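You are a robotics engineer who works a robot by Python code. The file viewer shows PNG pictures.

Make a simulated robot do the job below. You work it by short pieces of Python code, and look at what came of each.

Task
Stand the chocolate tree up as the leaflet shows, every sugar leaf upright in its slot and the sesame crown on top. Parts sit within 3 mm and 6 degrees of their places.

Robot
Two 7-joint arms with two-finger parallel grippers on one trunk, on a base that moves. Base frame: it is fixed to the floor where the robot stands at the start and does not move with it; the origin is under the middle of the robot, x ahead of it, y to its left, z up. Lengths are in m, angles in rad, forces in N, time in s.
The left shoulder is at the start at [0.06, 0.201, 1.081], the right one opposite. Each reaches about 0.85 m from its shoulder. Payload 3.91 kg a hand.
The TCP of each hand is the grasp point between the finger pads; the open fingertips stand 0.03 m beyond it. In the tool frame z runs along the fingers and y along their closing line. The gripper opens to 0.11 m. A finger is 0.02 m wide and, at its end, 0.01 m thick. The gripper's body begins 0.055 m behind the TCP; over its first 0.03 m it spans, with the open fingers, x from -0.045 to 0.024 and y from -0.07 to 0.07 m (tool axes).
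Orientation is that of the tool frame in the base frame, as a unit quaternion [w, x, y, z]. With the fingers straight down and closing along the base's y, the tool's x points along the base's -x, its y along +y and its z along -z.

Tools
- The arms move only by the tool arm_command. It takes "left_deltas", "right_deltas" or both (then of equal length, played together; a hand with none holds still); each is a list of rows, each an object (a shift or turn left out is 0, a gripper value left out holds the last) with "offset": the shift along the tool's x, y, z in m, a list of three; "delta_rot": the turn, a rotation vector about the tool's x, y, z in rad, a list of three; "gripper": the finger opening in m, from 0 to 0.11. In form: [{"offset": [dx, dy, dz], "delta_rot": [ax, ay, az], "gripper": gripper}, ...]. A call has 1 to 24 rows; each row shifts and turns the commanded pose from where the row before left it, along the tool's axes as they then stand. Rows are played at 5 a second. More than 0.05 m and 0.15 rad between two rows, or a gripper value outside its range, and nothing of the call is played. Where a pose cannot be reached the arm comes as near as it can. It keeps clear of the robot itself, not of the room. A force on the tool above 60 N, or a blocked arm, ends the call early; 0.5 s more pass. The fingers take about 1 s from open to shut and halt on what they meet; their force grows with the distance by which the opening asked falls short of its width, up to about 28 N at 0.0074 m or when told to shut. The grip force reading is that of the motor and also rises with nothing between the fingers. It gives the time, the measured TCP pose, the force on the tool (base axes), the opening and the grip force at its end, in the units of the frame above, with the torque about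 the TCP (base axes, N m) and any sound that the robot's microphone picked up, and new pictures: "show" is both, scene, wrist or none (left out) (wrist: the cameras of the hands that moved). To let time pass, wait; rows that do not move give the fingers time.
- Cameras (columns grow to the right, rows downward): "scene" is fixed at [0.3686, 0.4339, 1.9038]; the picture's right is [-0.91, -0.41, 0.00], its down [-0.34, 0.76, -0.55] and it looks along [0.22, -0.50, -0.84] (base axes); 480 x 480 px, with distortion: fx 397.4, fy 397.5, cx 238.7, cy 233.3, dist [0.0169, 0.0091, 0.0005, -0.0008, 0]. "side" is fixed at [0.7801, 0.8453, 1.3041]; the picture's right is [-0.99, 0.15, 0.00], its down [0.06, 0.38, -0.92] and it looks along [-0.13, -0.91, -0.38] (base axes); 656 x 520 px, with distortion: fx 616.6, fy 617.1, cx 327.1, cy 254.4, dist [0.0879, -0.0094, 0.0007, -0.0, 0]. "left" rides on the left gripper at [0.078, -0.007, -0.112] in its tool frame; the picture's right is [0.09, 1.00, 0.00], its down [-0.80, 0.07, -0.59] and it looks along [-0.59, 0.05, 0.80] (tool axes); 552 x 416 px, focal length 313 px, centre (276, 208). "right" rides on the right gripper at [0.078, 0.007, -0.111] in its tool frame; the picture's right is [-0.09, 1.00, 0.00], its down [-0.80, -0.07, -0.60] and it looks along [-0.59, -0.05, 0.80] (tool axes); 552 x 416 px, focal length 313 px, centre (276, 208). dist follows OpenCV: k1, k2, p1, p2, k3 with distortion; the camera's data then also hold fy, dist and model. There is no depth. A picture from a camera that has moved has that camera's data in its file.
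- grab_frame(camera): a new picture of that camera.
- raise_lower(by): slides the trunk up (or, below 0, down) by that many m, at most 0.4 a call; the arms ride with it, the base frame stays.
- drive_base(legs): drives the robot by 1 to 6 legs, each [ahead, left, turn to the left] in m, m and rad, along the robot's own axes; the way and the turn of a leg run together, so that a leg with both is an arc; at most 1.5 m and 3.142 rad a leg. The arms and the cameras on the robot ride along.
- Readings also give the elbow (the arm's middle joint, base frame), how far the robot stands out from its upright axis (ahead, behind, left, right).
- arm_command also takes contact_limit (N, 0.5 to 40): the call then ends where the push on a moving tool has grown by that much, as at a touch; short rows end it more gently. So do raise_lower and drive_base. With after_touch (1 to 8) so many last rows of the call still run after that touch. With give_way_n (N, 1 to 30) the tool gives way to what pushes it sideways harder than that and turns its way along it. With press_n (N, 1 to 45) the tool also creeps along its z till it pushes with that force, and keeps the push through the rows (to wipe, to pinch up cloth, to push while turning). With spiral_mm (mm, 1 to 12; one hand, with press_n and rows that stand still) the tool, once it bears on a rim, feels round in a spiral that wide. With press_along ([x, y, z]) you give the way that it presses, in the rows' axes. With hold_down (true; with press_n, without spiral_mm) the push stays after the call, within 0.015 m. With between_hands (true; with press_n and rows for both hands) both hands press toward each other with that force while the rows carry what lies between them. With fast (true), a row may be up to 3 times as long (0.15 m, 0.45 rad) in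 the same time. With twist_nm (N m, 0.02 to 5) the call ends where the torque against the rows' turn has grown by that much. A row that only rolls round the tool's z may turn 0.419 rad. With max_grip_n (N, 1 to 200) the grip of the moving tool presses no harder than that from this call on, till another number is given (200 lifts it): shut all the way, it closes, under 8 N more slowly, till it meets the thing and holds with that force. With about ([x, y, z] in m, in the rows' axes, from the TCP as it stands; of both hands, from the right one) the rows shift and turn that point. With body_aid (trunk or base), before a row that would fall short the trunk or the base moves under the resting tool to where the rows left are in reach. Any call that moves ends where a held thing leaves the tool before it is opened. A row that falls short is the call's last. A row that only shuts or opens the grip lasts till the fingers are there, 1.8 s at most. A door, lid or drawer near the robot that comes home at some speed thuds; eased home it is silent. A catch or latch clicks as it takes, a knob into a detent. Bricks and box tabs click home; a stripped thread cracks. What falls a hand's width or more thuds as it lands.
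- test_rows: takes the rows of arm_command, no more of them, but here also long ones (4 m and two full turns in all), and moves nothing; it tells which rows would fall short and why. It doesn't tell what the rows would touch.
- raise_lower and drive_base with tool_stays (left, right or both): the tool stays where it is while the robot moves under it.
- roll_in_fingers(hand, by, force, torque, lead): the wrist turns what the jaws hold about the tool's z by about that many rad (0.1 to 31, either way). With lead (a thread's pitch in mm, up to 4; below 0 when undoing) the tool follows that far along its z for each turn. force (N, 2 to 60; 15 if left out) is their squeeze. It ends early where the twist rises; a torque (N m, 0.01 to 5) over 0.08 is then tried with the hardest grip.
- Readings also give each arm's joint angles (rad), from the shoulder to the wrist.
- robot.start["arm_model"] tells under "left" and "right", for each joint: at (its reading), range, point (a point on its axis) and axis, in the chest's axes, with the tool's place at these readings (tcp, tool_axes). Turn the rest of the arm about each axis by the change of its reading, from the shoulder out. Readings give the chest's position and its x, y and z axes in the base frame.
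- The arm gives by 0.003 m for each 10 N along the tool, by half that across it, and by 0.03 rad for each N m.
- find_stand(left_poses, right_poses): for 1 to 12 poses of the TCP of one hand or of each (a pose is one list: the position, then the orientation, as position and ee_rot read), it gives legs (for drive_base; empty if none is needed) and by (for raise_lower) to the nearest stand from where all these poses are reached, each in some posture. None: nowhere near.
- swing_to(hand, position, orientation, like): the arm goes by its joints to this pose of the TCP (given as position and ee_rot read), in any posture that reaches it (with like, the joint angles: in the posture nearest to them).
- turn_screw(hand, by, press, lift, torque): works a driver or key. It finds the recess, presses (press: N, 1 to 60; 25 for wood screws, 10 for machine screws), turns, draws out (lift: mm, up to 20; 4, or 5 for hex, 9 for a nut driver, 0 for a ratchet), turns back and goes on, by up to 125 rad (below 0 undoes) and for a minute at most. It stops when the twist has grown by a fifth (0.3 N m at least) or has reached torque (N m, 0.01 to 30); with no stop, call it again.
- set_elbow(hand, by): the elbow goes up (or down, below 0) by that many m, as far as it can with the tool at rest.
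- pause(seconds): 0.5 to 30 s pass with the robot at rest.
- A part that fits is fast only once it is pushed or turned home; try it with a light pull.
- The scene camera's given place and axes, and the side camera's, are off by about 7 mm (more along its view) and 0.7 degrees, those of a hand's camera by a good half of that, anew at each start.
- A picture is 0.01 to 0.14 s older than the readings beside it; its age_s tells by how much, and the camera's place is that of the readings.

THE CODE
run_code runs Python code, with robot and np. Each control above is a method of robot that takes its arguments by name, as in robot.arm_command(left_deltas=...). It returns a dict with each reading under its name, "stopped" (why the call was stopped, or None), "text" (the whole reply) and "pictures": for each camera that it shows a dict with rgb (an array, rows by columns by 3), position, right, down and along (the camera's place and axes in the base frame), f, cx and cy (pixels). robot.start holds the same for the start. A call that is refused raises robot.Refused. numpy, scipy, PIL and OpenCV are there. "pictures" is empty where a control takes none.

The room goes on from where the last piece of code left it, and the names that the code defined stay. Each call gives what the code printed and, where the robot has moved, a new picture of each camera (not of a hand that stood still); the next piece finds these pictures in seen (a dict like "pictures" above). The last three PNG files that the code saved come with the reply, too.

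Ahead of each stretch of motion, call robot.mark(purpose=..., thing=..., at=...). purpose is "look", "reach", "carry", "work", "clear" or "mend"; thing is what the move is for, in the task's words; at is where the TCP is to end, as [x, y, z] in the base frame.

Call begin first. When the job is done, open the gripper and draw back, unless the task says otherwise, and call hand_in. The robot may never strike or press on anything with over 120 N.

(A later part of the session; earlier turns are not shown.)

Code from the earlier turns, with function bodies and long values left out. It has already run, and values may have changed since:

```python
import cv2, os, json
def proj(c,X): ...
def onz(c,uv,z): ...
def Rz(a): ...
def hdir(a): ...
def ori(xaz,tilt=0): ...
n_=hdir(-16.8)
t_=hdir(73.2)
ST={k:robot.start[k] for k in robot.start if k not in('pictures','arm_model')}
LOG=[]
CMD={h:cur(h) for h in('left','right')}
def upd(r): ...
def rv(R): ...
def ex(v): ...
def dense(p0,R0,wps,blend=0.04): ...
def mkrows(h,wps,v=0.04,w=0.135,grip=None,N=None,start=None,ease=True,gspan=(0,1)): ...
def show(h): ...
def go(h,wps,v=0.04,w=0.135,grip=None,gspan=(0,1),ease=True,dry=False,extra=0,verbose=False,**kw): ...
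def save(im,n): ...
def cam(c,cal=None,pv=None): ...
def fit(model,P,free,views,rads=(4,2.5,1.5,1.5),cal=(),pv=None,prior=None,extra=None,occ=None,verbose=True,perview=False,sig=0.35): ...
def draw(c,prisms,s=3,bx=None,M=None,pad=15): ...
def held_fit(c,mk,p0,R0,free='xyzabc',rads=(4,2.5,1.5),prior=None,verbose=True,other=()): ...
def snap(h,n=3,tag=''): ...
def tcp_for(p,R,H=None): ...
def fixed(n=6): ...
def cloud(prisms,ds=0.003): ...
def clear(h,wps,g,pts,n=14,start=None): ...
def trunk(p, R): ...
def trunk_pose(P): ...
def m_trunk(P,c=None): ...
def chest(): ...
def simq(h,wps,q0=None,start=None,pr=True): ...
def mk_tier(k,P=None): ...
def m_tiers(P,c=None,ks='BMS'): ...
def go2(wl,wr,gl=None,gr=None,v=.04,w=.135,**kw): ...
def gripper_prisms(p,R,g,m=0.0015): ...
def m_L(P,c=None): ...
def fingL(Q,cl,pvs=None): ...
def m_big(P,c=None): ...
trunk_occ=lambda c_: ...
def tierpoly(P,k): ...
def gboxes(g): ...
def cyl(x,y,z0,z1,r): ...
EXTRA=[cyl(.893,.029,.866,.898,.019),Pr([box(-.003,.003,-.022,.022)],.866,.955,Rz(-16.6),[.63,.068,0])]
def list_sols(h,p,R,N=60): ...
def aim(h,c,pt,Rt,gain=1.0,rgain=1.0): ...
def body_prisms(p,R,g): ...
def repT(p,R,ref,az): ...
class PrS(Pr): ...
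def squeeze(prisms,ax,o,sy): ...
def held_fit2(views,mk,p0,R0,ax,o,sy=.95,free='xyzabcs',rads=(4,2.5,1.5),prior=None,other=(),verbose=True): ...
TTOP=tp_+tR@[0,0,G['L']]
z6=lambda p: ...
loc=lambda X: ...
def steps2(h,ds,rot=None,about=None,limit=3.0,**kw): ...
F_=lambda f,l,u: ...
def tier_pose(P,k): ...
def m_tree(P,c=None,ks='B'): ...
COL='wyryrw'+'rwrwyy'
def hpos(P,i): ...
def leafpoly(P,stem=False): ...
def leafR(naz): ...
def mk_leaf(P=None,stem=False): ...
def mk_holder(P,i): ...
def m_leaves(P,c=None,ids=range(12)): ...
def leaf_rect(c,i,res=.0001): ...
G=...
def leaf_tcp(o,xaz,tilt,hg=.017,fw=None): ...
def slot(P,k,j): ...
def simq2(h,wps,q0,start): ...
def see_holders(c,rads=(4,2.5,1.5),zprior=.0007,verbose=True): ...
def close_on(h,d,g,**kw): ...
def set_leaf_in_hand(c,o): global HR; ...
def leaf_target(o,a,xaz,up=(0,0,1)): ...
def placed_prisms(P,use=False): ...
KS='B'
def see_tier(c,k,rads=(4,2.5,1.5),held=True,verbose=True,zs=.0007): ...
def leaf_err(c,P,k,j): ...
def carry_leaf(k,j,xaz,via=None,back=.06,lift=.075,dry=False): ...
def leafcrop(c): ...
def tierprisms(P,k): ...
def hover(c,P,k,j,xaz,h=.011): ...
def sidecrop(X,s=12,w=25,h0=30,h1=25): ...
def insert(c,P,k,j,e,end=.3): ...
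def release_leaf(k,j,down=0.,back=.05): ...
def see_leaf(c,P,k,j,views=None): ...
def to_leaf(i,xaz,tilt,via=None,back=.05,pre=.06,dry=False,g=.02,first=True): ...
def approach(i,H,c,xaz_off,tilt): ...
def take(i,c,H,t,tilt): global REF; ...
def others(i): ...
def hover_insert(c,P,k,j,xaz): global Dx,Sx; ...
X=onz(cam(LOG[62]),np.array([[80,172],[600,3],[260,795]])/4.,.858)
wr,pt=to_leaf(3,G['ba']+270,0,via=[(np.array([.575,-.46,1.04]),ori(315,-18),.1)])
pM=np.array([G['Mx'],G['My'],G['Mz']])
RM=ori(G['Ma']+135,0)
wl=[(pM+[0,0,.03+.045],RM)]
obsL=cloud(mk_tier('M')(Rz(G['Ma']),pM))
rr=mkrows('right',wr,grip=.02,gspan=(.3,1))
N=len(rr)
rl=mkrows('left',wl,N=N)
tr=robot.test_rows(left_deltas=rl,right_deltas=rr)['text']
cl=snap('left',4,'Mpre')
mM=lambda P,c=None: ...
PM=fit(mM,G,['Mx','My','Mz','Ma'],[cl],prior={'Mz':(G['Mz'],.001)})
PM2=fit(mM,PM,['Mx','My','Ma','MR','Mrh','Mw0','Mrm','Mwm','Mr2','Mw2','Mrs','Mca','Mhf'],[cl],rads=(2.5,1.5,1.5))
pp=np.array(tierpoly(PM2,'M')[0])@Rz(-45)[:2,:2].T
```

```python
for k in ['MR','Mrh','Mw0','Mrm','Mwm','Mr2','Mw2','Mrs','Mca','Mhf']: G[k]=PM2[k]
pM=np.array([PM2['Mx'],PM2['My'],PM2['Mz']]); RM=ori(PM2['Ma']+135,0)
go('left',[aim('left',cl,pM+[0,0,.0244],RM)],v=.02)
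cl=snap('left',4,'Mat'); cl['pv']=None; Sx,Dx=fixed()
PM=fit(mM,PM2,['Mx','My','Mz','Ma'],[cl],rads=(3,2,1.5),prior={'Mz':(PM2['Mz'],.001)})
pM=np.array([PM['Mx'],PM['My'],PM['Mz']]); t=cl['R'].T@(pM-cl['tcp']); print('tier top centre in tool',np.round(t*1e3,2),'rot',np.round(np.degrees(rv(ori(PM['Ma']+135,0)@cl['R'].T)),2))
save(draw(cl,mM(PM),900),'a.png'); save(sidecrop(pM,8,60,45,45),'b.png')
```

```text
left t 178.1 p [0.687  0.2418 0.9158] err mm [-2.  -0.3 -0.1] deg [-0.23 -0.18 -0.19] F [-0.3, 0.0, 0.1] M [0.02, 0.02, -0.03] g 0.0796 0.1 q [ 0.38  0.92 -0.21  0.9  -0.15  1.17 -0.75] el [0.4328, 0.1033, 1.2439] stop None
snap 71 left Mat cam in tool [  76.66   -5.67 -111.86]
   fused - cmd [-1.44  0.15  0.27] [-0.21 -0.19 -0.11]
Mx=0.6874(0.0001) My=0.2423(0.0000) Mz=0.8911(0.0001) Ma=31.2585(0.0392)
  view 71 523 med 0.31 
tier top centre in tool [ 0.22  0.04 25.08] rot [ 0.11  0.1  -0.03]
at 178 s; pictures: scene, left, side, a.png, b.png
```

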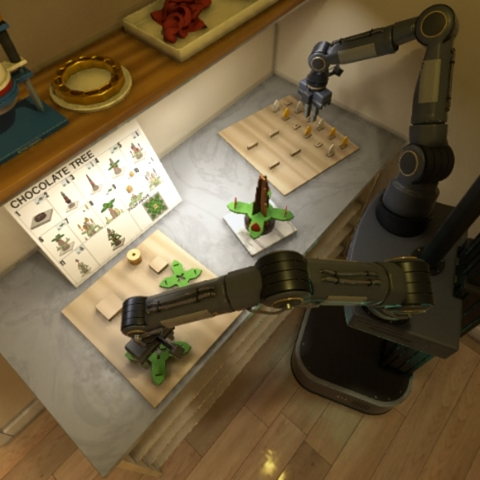

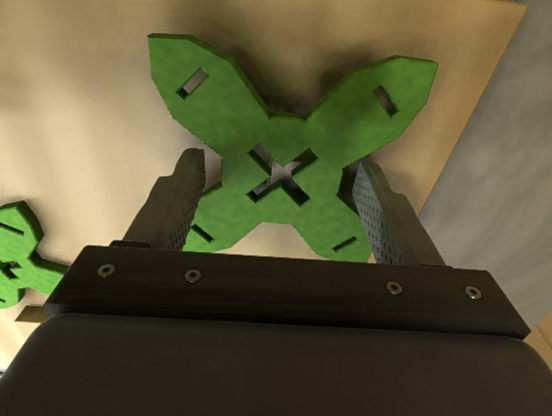

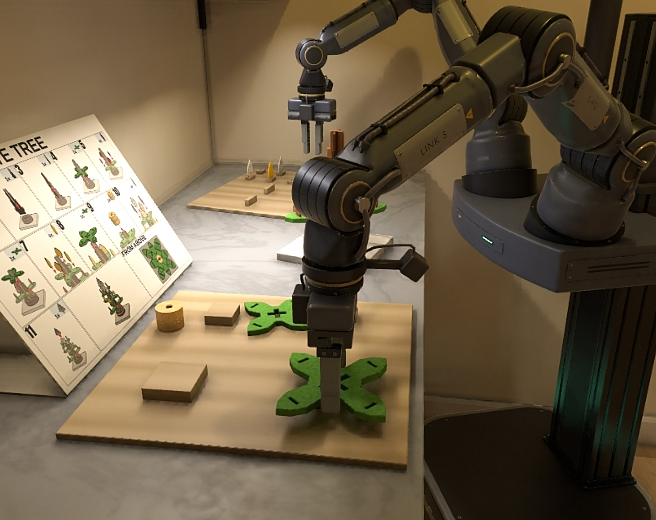

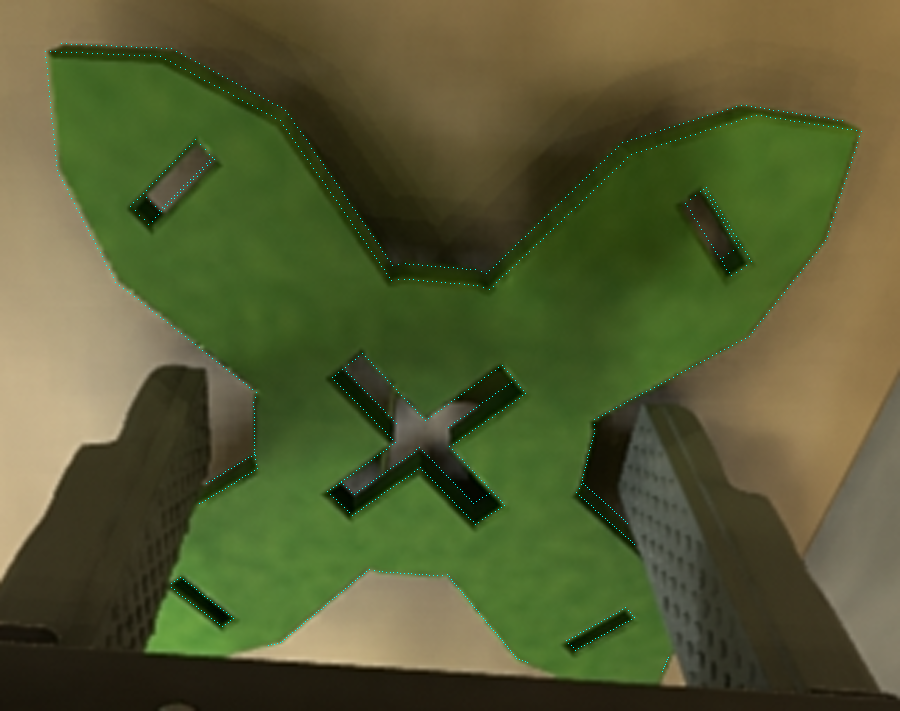

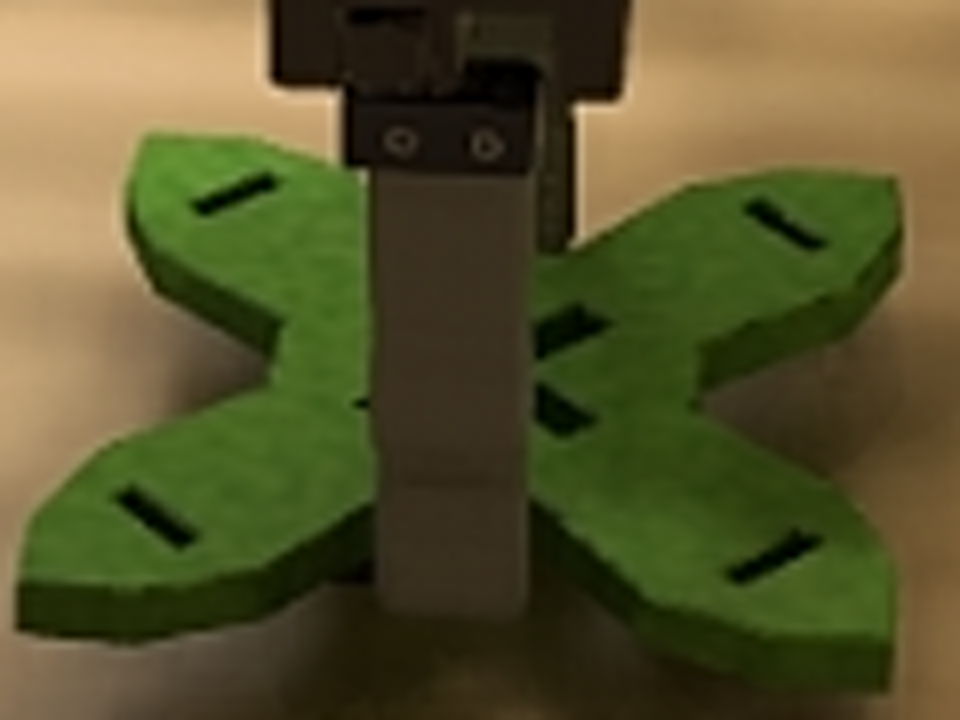

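```python
r=close_on('left',[0,0,.0009],.055,max_grip_n=7)
cl=snap('left',4,'Mg'); cl['pv']=None
p,R,s=held_fit2([cl],mk_tier('M'),pM,Rz(PM['Ma']),cl['R'][:,1],pM,sy=.99,prior={'z':(0,.001),'a':(0,.5),'b':(0,.5)})
HM=(cl['R'].T@(p-cl['tcp']),cl['R'].T@R); print(np.round(HM[0]*1e3,2),np.round(np.degrees(rv(R@Rz(PM['Ma']).T)),2),s)
save(draw(cl,squeeze(mk_tier('M')(R,p),cl['R'][:,1],p,s),900),'a.png'); REFM=cl
```

```text
left t 180.2 p [0.6875 0.2417 0.915 ] err mm [-1.5 -0.4  0. ] deg [ 0.18  0.35 -0.19] F [0.8, 0.4, -0.4] M [-0.03, 0.0, -0.01] g 0.0656 8.6 q [ 0.38  0.92 -0.22  0.89 -0.15  1.17 -0.74] el [0.4374, 0.1013, 1.2403] stop None
mean F [-0.3, -0.19, -0.1]
snap 72 left Mg cam in tool [  75.66   -6.46 -110.49]
   fused - cmd [-0.55 -0.56 -0.31] [ 0.13  0.34 -0.1 ]
hx=0.0009(0.0001) hy=-0.0015(0.0001) hz=0.0002(0.0002) ha=0.6742(0.2170) hb=-0.1940(0.2018) hc=0.0385(0.0656) hs=0.9989(0.0026)
  view 72 513 med 0.19 
[-0.69  0.06 23.43] [0.68 0.18 0.04] 0.9989105596257402
at 180 s; pictures: scene, left, side, a.png
```

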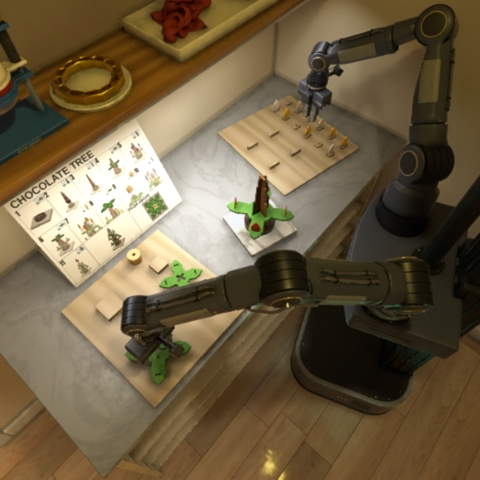

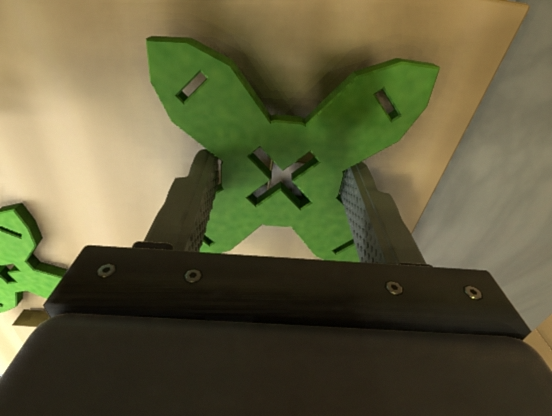

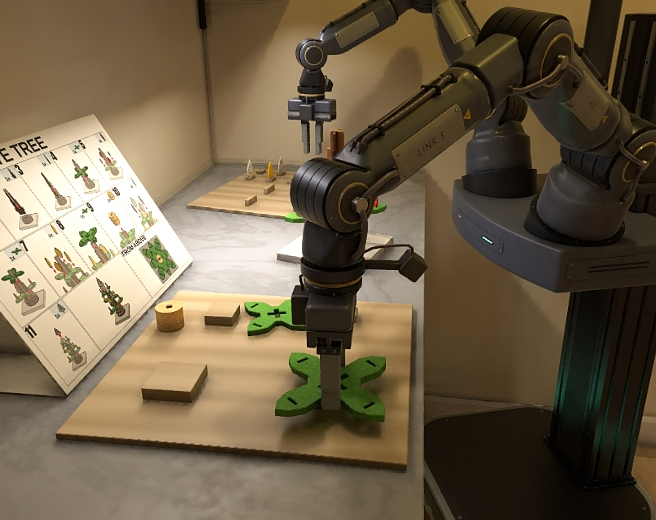

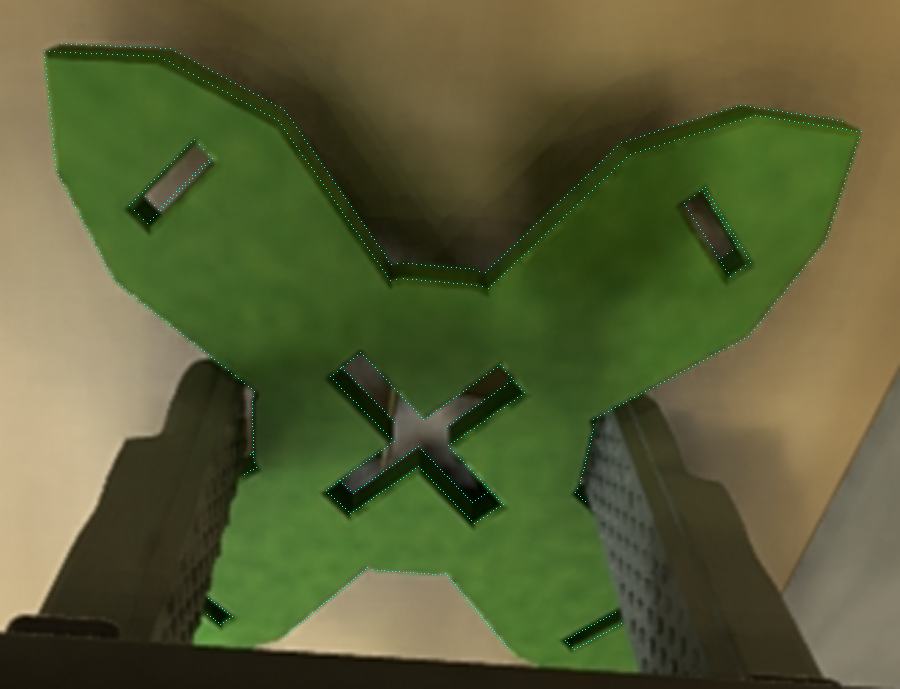

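```python
pT,RT=tier_pose(G,'M'); RT=RT@Rz(90)
seat=tcp_for(pT,RT,HM); print(np.round(seat[0],4),np.round(seat[1],3))
robot.mark(purpose='carry',thing='middle tier',at=(seat[0]+[0,0,.007]).tolist())
p0,R0=CMD['left']; go('left',[(p0+[0,0,.035],R0)],v=.025)
cl=snap('left',4,'Mlift'); cl['pv']=None
def held_tier(c,k,Hh,views=None,**kw):
    p0=c['tcp']+c['R']@Hh[0]; R0=c['R']@Hh[1]
    p,R,s=held_fit2(views or [c],mk_tier(k),p0,R0,c['R'][:,1],p0,sy=.998,prior={'z':(0,.0007),'s':(.998,.003)},**kw)
    Hn=(c['R'].T@(p-c['tcp']),c['R'].T@R); print('held',np.round(Hn[0]*1e3,2),'tilt world',np.round(np.degrees(R[:2,2]),2)); return Hn,p,R
HM2,p,R=held_tier(cl,'M',HM)
print(ST['left_grip_width'])
```

```text
[ 0.6082 -0.2382  1.0286] [[-0.979 -0.204 -0.   ]
 [-0.203  0.979 -0.009]
 [ 0.002 -0.009 -1.   ]]
left t 181.2 p [0.689  0.2421 0.9487] err mm [-0.  -0.  -1.3] deg [ 0.29  0.33 -0.19] F [-0.1, 0.6, 0.4] M [-0.01, -0.01, 0.0] g 0.0656 8.1 q [ 0.36  0.88 -0.22  0.86 -0.16  1.25 -0.74] el [0.4306, 0.0979, 1.2519] stop None
snap 73 left Mlift cam in tool [  76.74   -5.36 -112.07]
   fused - cmd [ 0.65  0.44 -0.75] [ 0.22  0.29 -0.11]
hx=0.0001(0.0001) hy=-0.0000(0.0000) hz=-0.0002(0.0002) ha=0.1670(0.1951) hb=0.2264(0.1736) hc=0.0411(0.0552) hs=0.9976(0.0020)
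  view 73 535 med 0.2 
held [-0.79  0.12 23.6 ] tilt world [ 0.41 -0.79]
0.0656
at 181 s; pictures: scene, left, side
```

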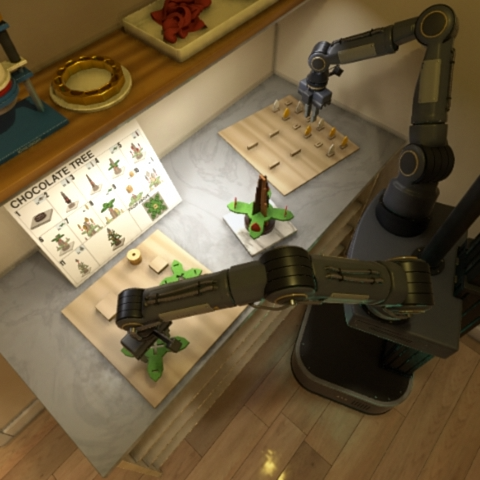

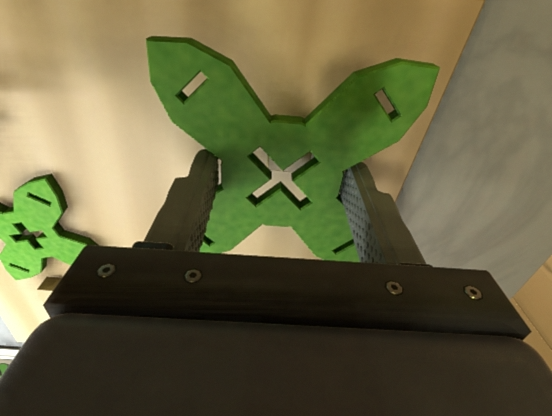

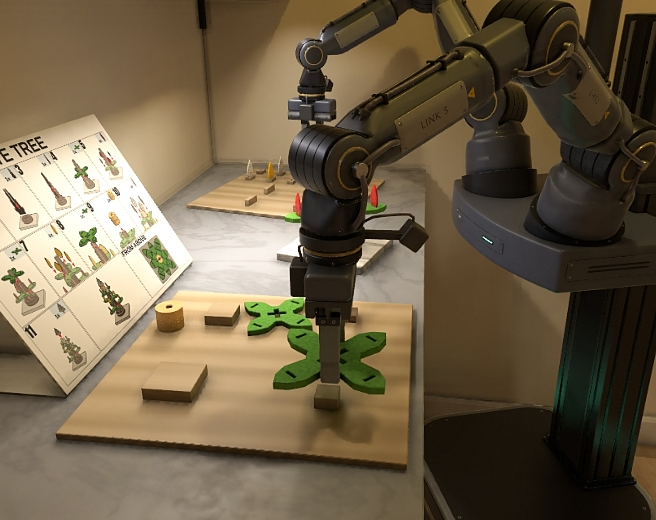

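```python
HM=HM2; seat=tcp_for(pT,RT,HM); p0,R0=CMD['left']
Rv=ori(191.7,0)
pre=np.r_[TTOP[:2],1.146]+hdir(11.7)*.04+hdir(101.7)*.012
w=[(np.array([.68,.13,1.09]),ori(173,0),.1),(np.array([.665,-.06,1.15]),ori(185,0),.08),(pre,Rv)]
obs=cloud(m_tree(G,ks=KS)+placed_prisms(G)+EXTRA) if isinstance(EXTRA,list) else np.vstack([cloud(m_tree(G,ks=KS)+placed_prisms(G)),EXTRA])
tp=cloud(mk_tier('M')(HM[1],HM[0]))[::5]
from scipy.spatial import cKDTree
T=cKDTree(obs); print('tier clearance',np.round([T.query(p+tp@R.T)[0].min()*1e3 for p,R,_ in dense(p0,R0,w)[::10]]))
print(simq2('left',w+[(seat[0]+[0,0,.007],Rv)],ST['left_joint angles'],CMD['left'])[1]); go('left',w,dry=True)
```

```text
tier clearance [109.  85.  66.  57.  61.  76.  94. 110. 123. 135. 145. 138. 106.  81.  57.  36.  27.  26.  26.]
end [-0.66  0.68 -0.21  1.52 -0.2   1.12  0.73] margin 0.52 elbow t 0.01..0.22 z 1.25 err 0.0002
15 rows
every row is in reach
at 181 s; pictures: scene, side
```

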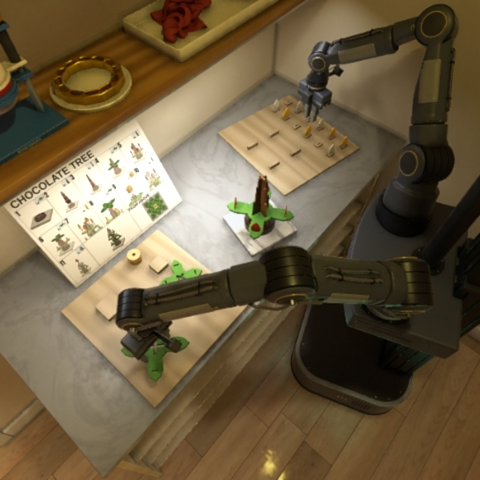

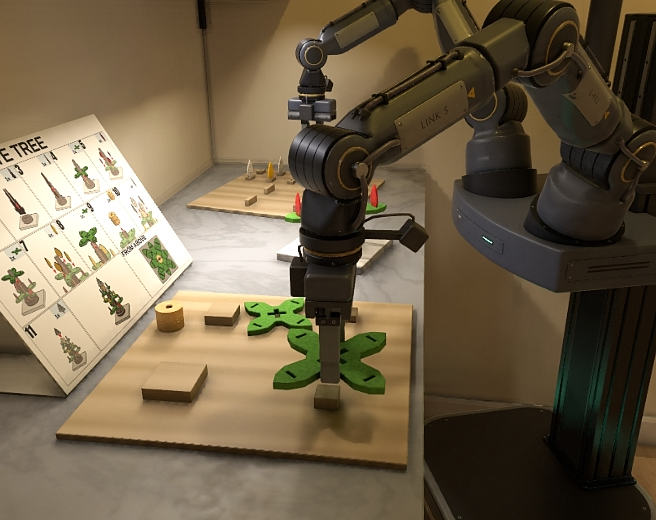

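```python
pre=np.r_[TTOP[:2],1.146]+hdir(11.7)*.04+hdir(101.7)*.004; w[-1]=(pre,Rv)
go('left',w,v=.035)
cl=snap('left',4,'Mpre2'); cl['pv']=None; Sx,Dx=fixed()
HM2,p,R=held_tier(cl,'M',HM)
```

```text
left t 185.9 p [ 0.648  -0.2247  1.1463] err mm [0.1 0.8 0.3] deg [ 0.08  0.35 -0.34] F [0.7, 0.5, -0.7] M [-0.04, 0.0, -0.03] g 0.0655 8.0 q [-0.63  0.67 -0.19  1.15 -0.19  1.5   0.64] el [0.3662, -0.0899, 1.3759] stop None
snap 74 left Mpre2 cam in tool [  76.8    -7.15 -110.38]
   fused - cmd [ 0.52  0.77 -0.06] [ 0.07  0.32 -0.23]
hx=-0.0000(0.0001) hy=-0.0002(0.0001) hz=0.0001(0.0002) ha=0.2865(0.2184) hb=0.0945(0.1545) hc=-0.0610(0.0622) hs=0.9949(0.0021)
  view 74 599 med 0.41 
held [-0.95 -0.08 23.48] tilt world [ 0.85 -0.56]
at 186 s; pictures: scene, left, side
```

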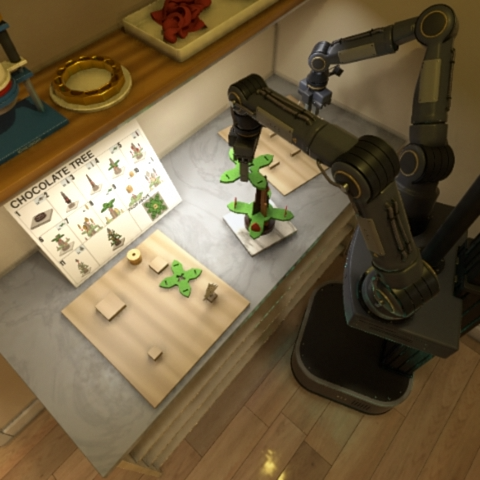

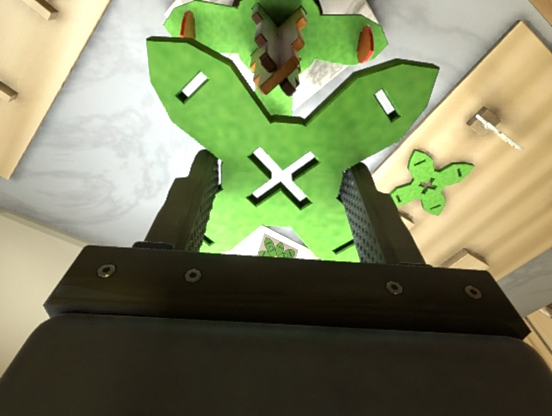

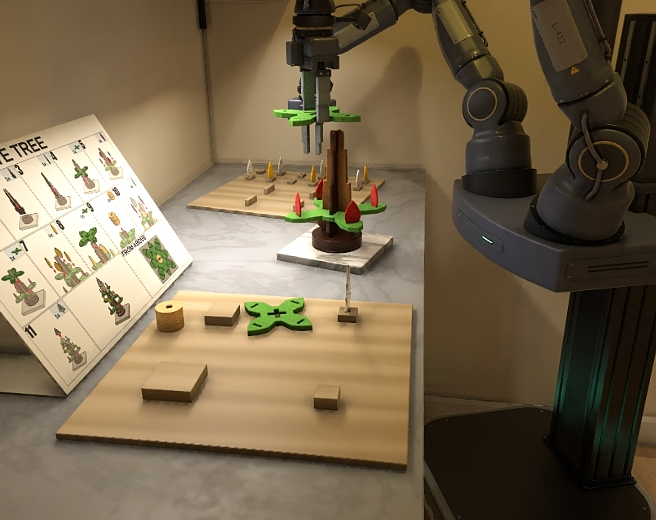

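```python
def see_tree(c,ks,occ,free=('fx','fy','ma'),rads=(3,2,1.5),extra_free=(),prior=None):
    c['pv']=None; P=dict(G)
    mod=lambda P,c_=None: m_tree(P,ks=ks)[:2]+sum([tierprisms(P,k) for k in ks],[])+placed_prisms(P,True)
    P=fit(mod,P,list(free)+list(extra_free),[c],rads=rads,occ=lambda c_:occ,prior=prior)
    return P,mod
def ttop(P): p,R=trunk_pose(P); return p+R@[0,0,P['L']]
occ=mk_tier('M')(R,p)
for o_ in occ: o_.use=False
PT,mod=see_tree(cl,'B',occ); print(np.round(ttop(PT),4),np.round(ttop(G),4),TTOP)
PT2,_=see_tree(cl,'B',occ,extra_free=('Ta','Tb','Tc'),prior={'Ta':(G['Ta'],.5),'Tb':(G['Tb'],.5),'Tc':(0,1)}); print(np.round(ttop(PT2),4))
save(draw(cl,mod(PT2)+occ,6,bx=(200,0,360,130)),'a.png')
save(cv2.resize(cl['rgb'][0:130,200:360],None,fx=6,fy=6,interpolation=cv2.INTER_CUBIC),'b.png')
```

```text
fx=0.6090(0.0001) fy=-0.2379(0.0001) ma=-33.1422(0.1043)
  view 74 310 med 0.53 
[ 0.6086 -0.2384  1.0896] [ 0.6084 -0.2386  1.0896] [ 0.6096 -0.2376  1.0896]
fx=0.6091(0.0001) fy=-0.2381(0.0001) ma=-33.1386(0.1149) Ta=0.1548(0.0445) Tb=-0.1588(0.0459) Tc=-0.4065(0.3423)
  view 74 302 med 0.44 
[ 0.6081 -0.2381  1.0896]
at 186 s; pictures: a.png, b.png
```

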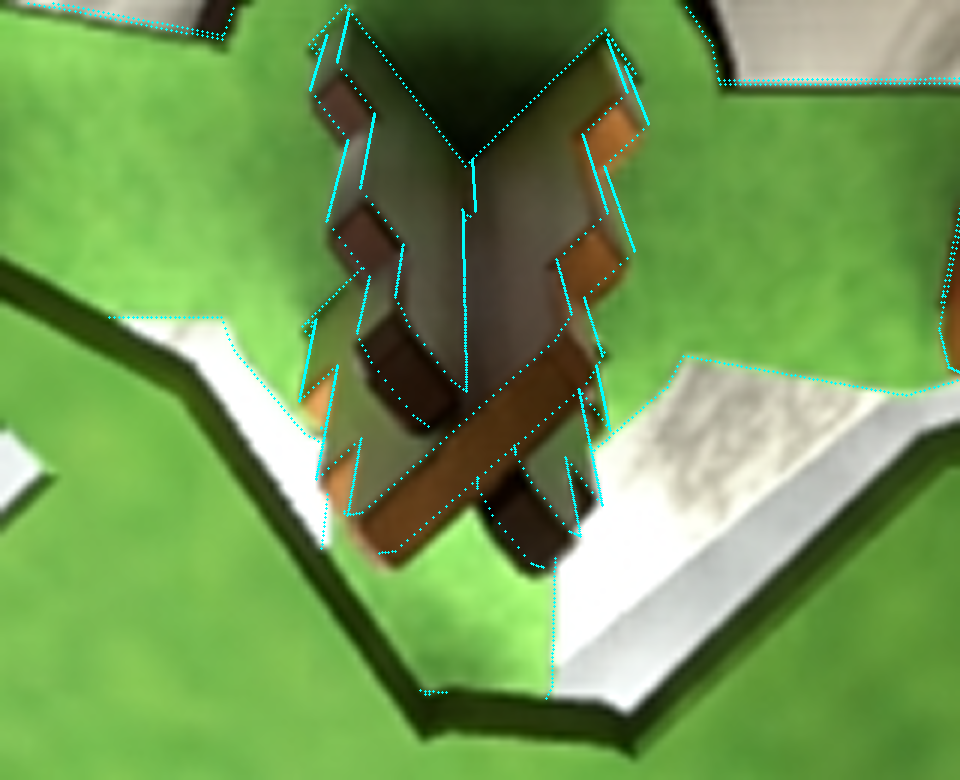

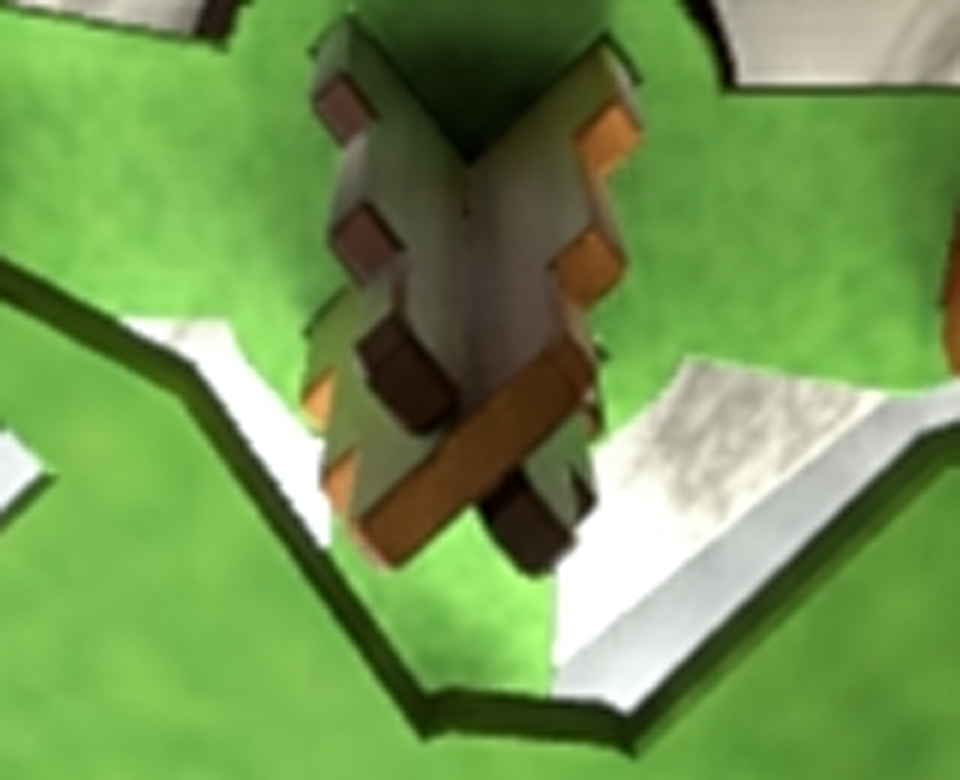

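```python
cc=cam(cl)
for z in (1.0896,1.091): print(np.round(onz(cc,np.array([[278.0,75.8]]),z),4))
print(proj(cc,ttop(PT2)),proj(cc,ttop(PT)))
# side camera: trunk top and held tier
Dx['pv']=None
PS=fit(lambda P,c_:m_tree(P,ks='B')[:2]+tierprisms(P,'B'),G,['fx','fz'],[Dx],rads=(2.5,1.5)); print(np.round(ttop(PS),4))
ps,Rs=held_fit([Dx],mk_tier('M'),p,R,free='xyz',rads=(2.5,1.5),other=gripper_prisms(cl['tcp'],cl['R'],.0655),prior={'x':(0,.001),'y':(0,.001)}); print(np.round((ps-p)*1e3,2))
save(draw(Dx,m_tree(PS,ks='B')[:2]+mk_tier('M')(Rs,ps),8,bx=(265,90,385,190)),'a.png')
```

```text
[[ 0.6088 -0.238   1.0896]]
[[ 0.6085 -0.2382  1.091 ]]
[[278.2833  74.366 ]] [[277.502   75.0523]]
fx=0.6083(0.0002) fz=0.8994(0.0011)
  view side 240 med 0.32 
[ 0.6078 -0.2386  1.0911]
hx=-0.0001(0.0009) hy=0.0002(0.0008) hz=0.0005(0.0003)
  view side 86 med 0.45 
[-0.26  0.04  0.46]
at 186 s; pictures: a.png
```

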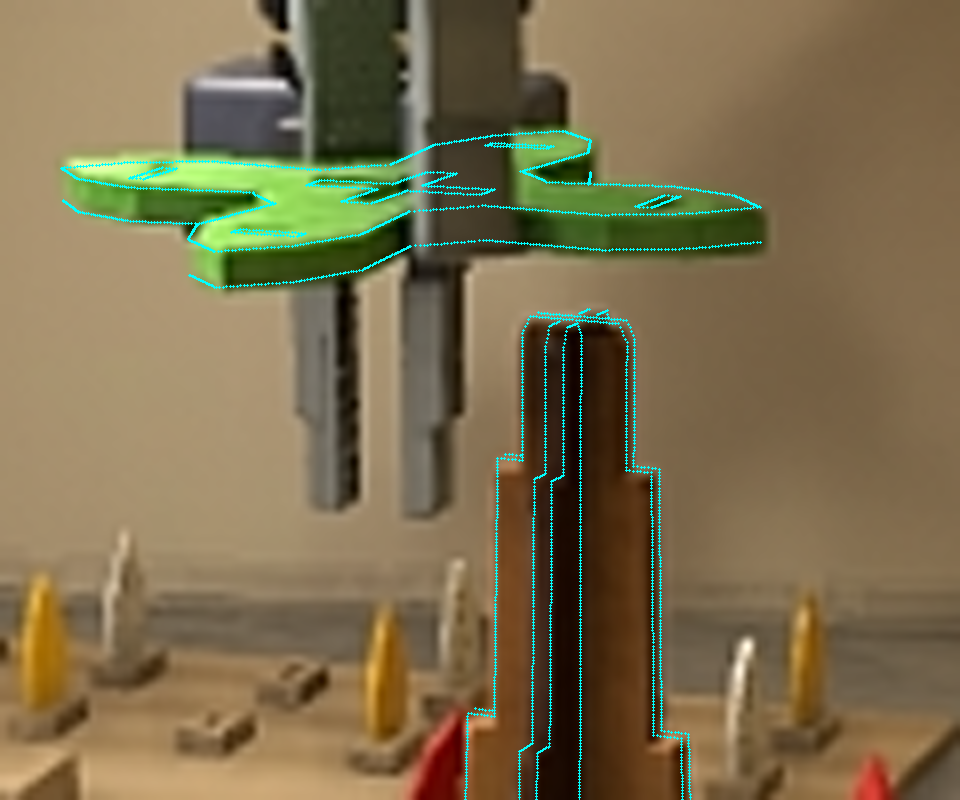

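```python
HM=((HM[0]+HM2[0])/2,HM[1]@ex(rv(HM[1].T@HM2[1])*.3))
TT=np.array([.6086,-.2382,1.0896]); RT=Rz(-33.25+90)
tg=aim('left',cl,*tcp_for(TT+[0,0,.0116],RT,HM)); print(np.round(np.degrees(rv(tg[1]@CMD['left'][1].T)),2))
go('left',[(tg[0]+[0,0,.012],tg[1],.012),tg],v=.016)
cl=snap('left',4,'Mh'); cl['pv']=None; Sx,Dx=fixed(); Dx['pv']=None
def tier_state(c,k,Hh,ks):
    Hn,p,R=held_tier(c,k,Hh,verbose=False)
    occ=mk_tier(k)(R,p)
    for o_ in occ: o_.use=False
    PT,mod=see_tree(c,ks,occ); tt=ttop(PT)
    print('tier - trunk top (hand cam) mm',np.round((p-tt)*1e3,2),'yaw',round((np.degrees(np.arctan2(R[1,0],R[0,0]))-PT['ma']+22.5)%45-22.5,2),' vs TT',np.round((p-TT)*1e3,2))
    ps,Rs=held_fit([Dx],mk_tier(k),p,R,free='xyz',rads=(2.5,1.5),other=gripper_prisms(c['tcp'],c['R'],c['g'])+m_trunk(G)[:2],prior={'x':(0,.001),'y':(0,.001)},verbose=False); print('side cam: tier - TT',np.round((ps-TT)*1e3,2))
    return p,R,PT,mod(PT)+occ,ps,Rs
p,R,PT,prs,ps,Rs=tier_state(cl,'M',HM,'B')
save(draw(cl,prs,4,bx=(160,30,400,240)),'a.png'); save(sidecrop(TT,10,55,30,30),'b.png')
```

```text
[-0.5  -0.65  0.27]
left t 187.4 p [ 0.6063 -0.2379  1.1247] err mm [-0.8  1.1 -0.1] deg [-0.02  0.13 -0.04] F [0.7, -0.7, -0.1] M [-0.01, 0.02, -0.01] g 0.0655 7.4 q [-0.69  0.58 -0.19  1.37 -0.2   1.36  0.74] el [0.333, -0.0782, 1.39] stop None
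snap 75 left Mh cam in tool [  77.61   -6.91 -111.27]
   fused - cmd [-0.86  1.01 -0.08] [-0.03  0.15  0.04]
held [-1.21 -0.04 23.72] tilt world [ 0.82 -0.67]
fx=0.6090(0.0002) fy=-0.2371(0.0001) ma=-33.6304(0.1930)
  view 75 192 med 0.41 
tier - trunk top (hand cam) mm [-0.9  -0.45 11.42] yaw 1.1  vs TT [-0.97  0.22 11.41]
side cam: tier - TT [-1.08  0.22 11.85]
at 187 s; pictures: scene, left, side, a.png, b.png
```

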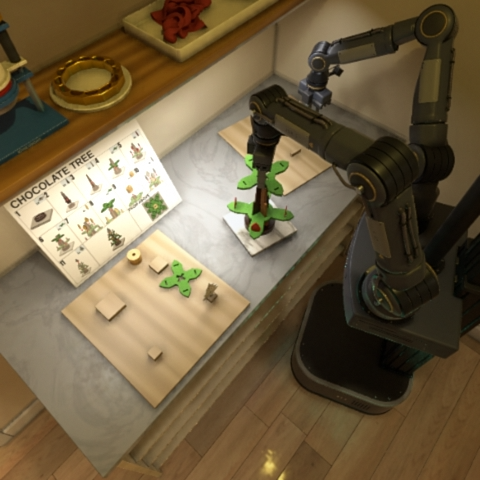

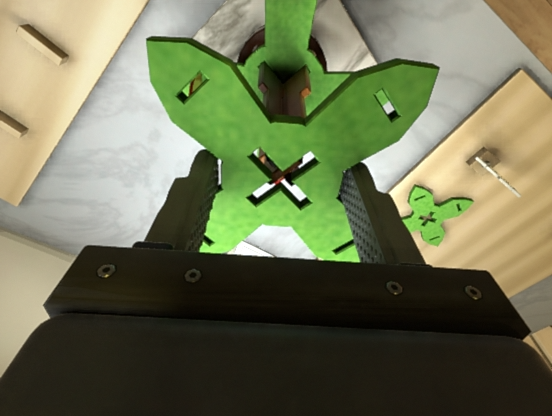

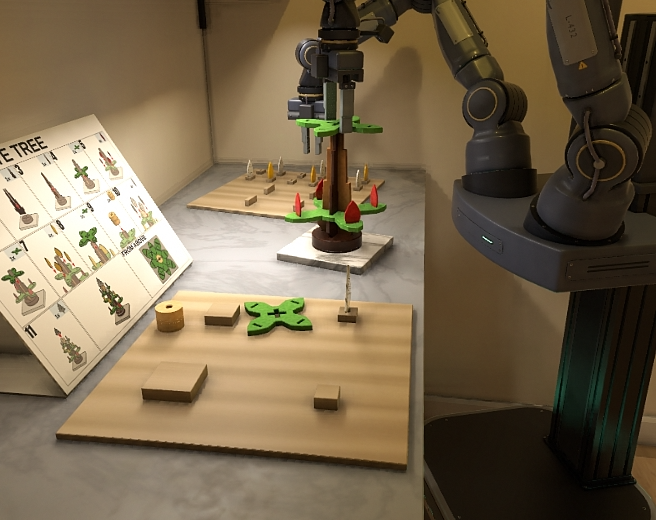

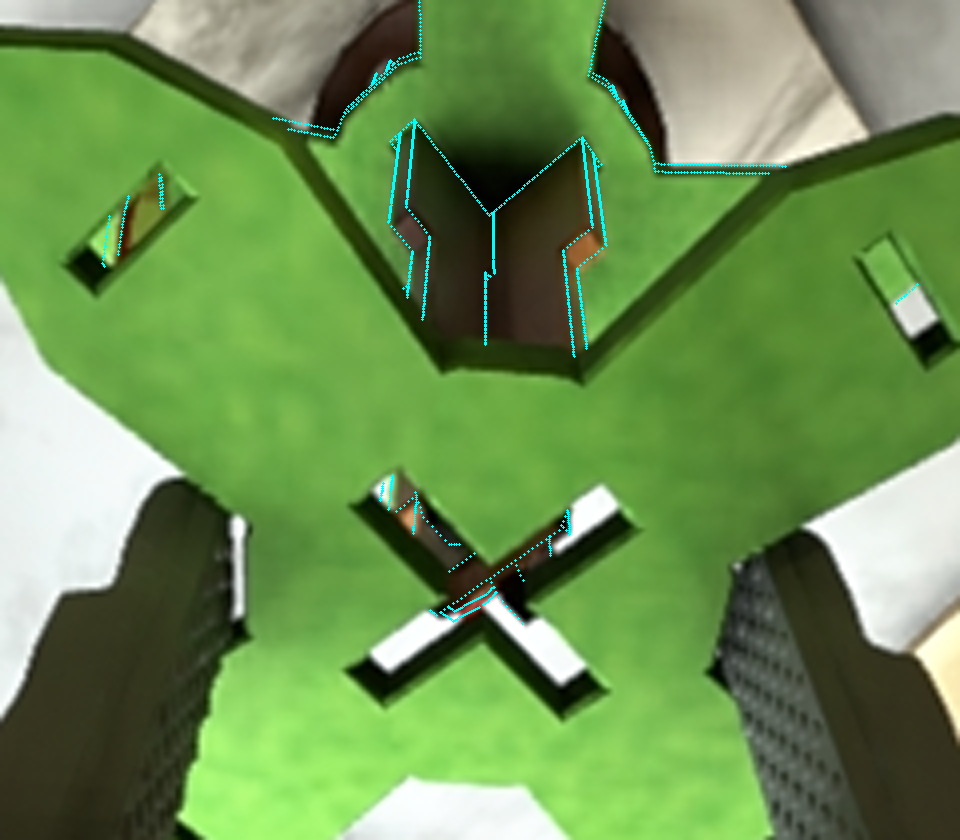

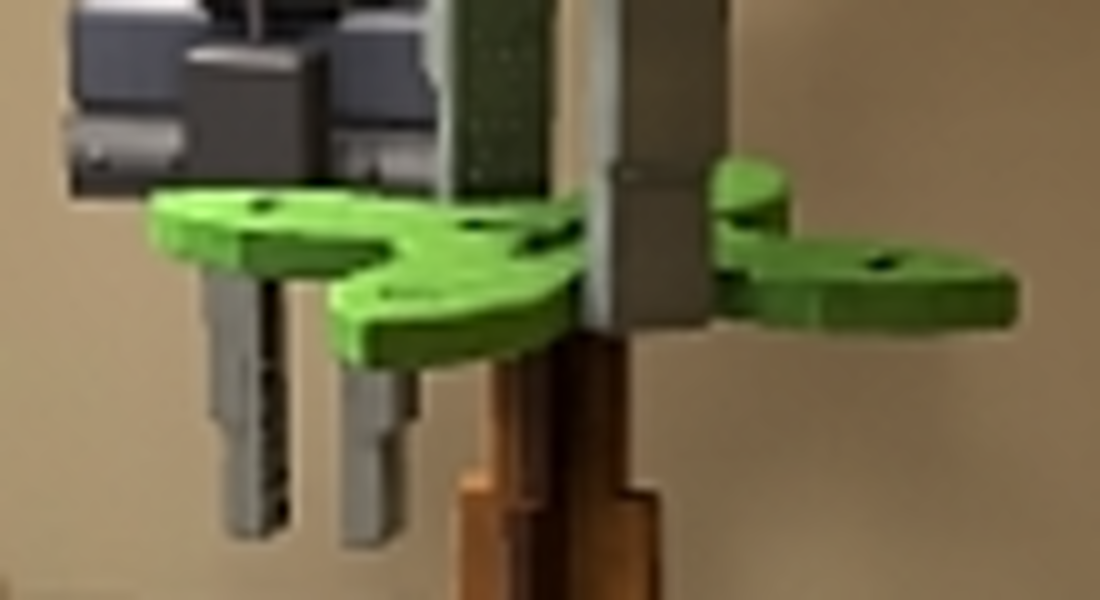

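```python
bias=cl['tcp']-cl['cmd'][0]
r=steps2('left',[[.5,0,-.5],[.45,0,-.5]]+[[0,0,-1.7]]*4+[[0,0,-3]]*3,rot=[0,0,-.5],limit=3.0)
cl=snap('left',4,'Mi'); cl['pv']=None; Sx,Dx=fixed(); Dx['pv']=None
p,R,PT,prs,ps,Rs=tier_state(cl,'M',HM,'B')
save(cv2.resize(cl['rgb'][30:240,160:400],None,fx=4,fy=4,interpolation=cv2.INTER_CUBIC),'a.png'); save(sidecrop(TT,10,55,30,30),'b.png')
```

```text
left t 189.5 p [ 0.6079 -0.2395  1.1085] err mm [-0.1 -0.5  0.5] deg [0.09 0.25 0.01] F [0.7, -0.1, 0.2] M [0.03, 0.02, 0.01] g 0.0655 7.6 q [-0.68  0.6  -0.19  1.41 -0.2   1.32  0.73] el [0.3414, -0.0799, 1.3904] stop None
snap 76 left Mi cam in tool [  77.77   -6.36 -110.55]
   fused - cmd [-0.35 -0.42  0.13] [0.06 0.29 0.05]
held [-1.18 -0.05 23.79] tilt world [ 1.02 -0.88]
fx=0.6093(0.0001) fy=-0.2385(0.0001) ma=-33.6825(0.1452)
  view 76 217 med 0.42 
tier - trunk top (hand cam) mm [ 0.16 -0.42 -5.24] yaw 0.7  vs TT [ 0.4  -1.2  -5.25]
side cam: tier - TT [-0.1  -1.11 -4.18]
at 190 s; pictures: scene, left, side, a.png, b.png
```

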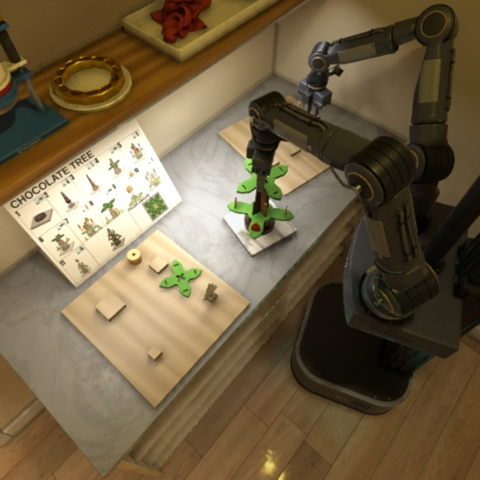

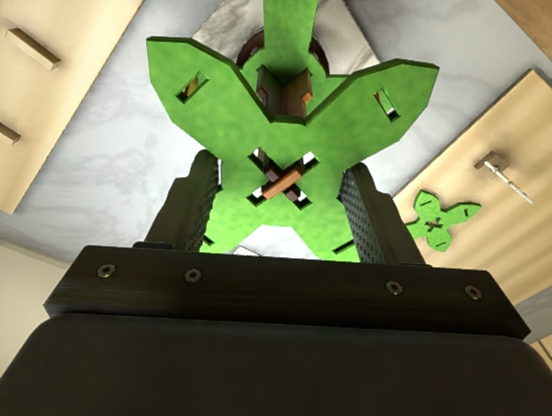

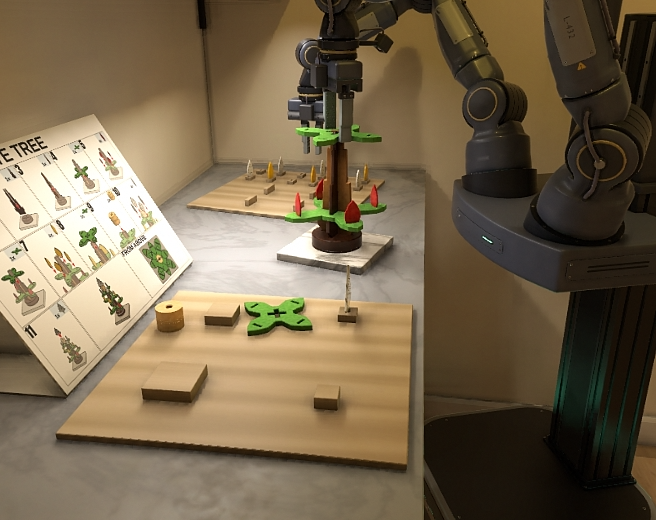

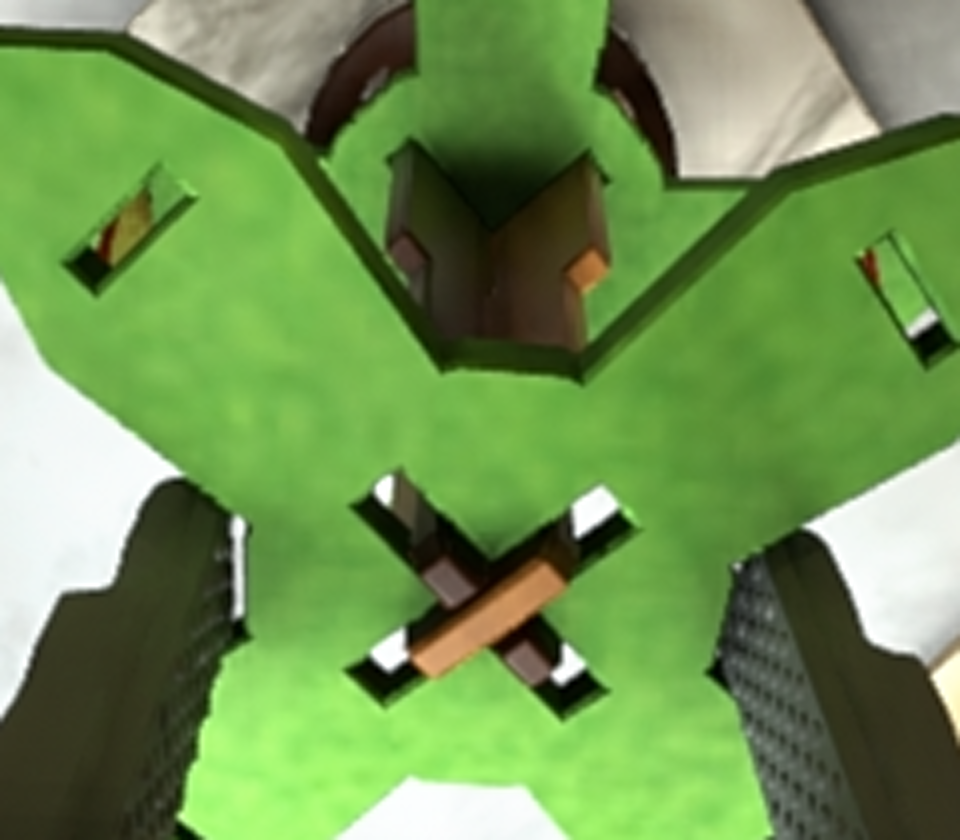

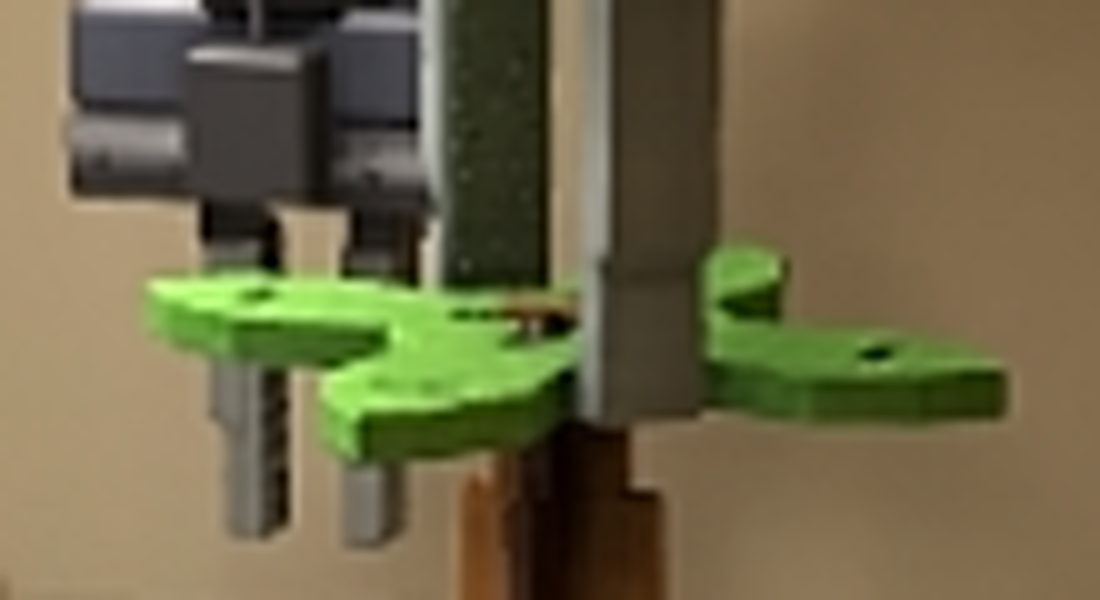

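```python
r=steps2('left',[[0,.25,-3.5],[0,.25,-4.5]]+[[0,0,-4.9]]*11+[[0,0,-3.1]],limit=3.0)
cl=snap('left',4,'Md'); cl['pv']=None; Sx,Dx=fixed(); Dx['pv']=None
Hn,p,R=held_tier(cl,'M',HM,verbose=False); print('tier',np.round(p,4),'seat',G['tMz'],'palm gap',round(cl['tcp'][2]+.054-1.0896,4))
save(cv2.resize(cl['rgb'][30:290,140:420],None,fx=3,fy=3,interpolation=cv2.INTER_CUBIC),'a.png'); save(sidecrop(TT,9,55,25,75),'b.png')
```

```text
left t 192.8 p [ 0.6076 -0.2369  1.0424] err mm [-0.4  1.6 -0.6] deg [-0.03  0.24  0.01] F [0.2, 0.1, -1.0] M [-0.01, 0.01, 0.0] g 0.0655 7.7 q [-0.65  0.66 -0.19  1.53 -0.21  1.13  0.73] el [0.3583, -0.0916, 1.3795] stop None
snap 77 left Md cam in tool [  78.09   -8.06 -111.21]
   fused - cmd [-0.53  0.85 -0.55] [-0.03  0.22  0.04]
held [-1.17 -0.03 24.1 ] tilt world [ 1.31 -0.84]
tier [ 0.6089 -0.2377  1.0184] seat 1.005147782718034 palm gap 0.0068
at 193 s; pictures: scene, left, side, a.png, b.png
```

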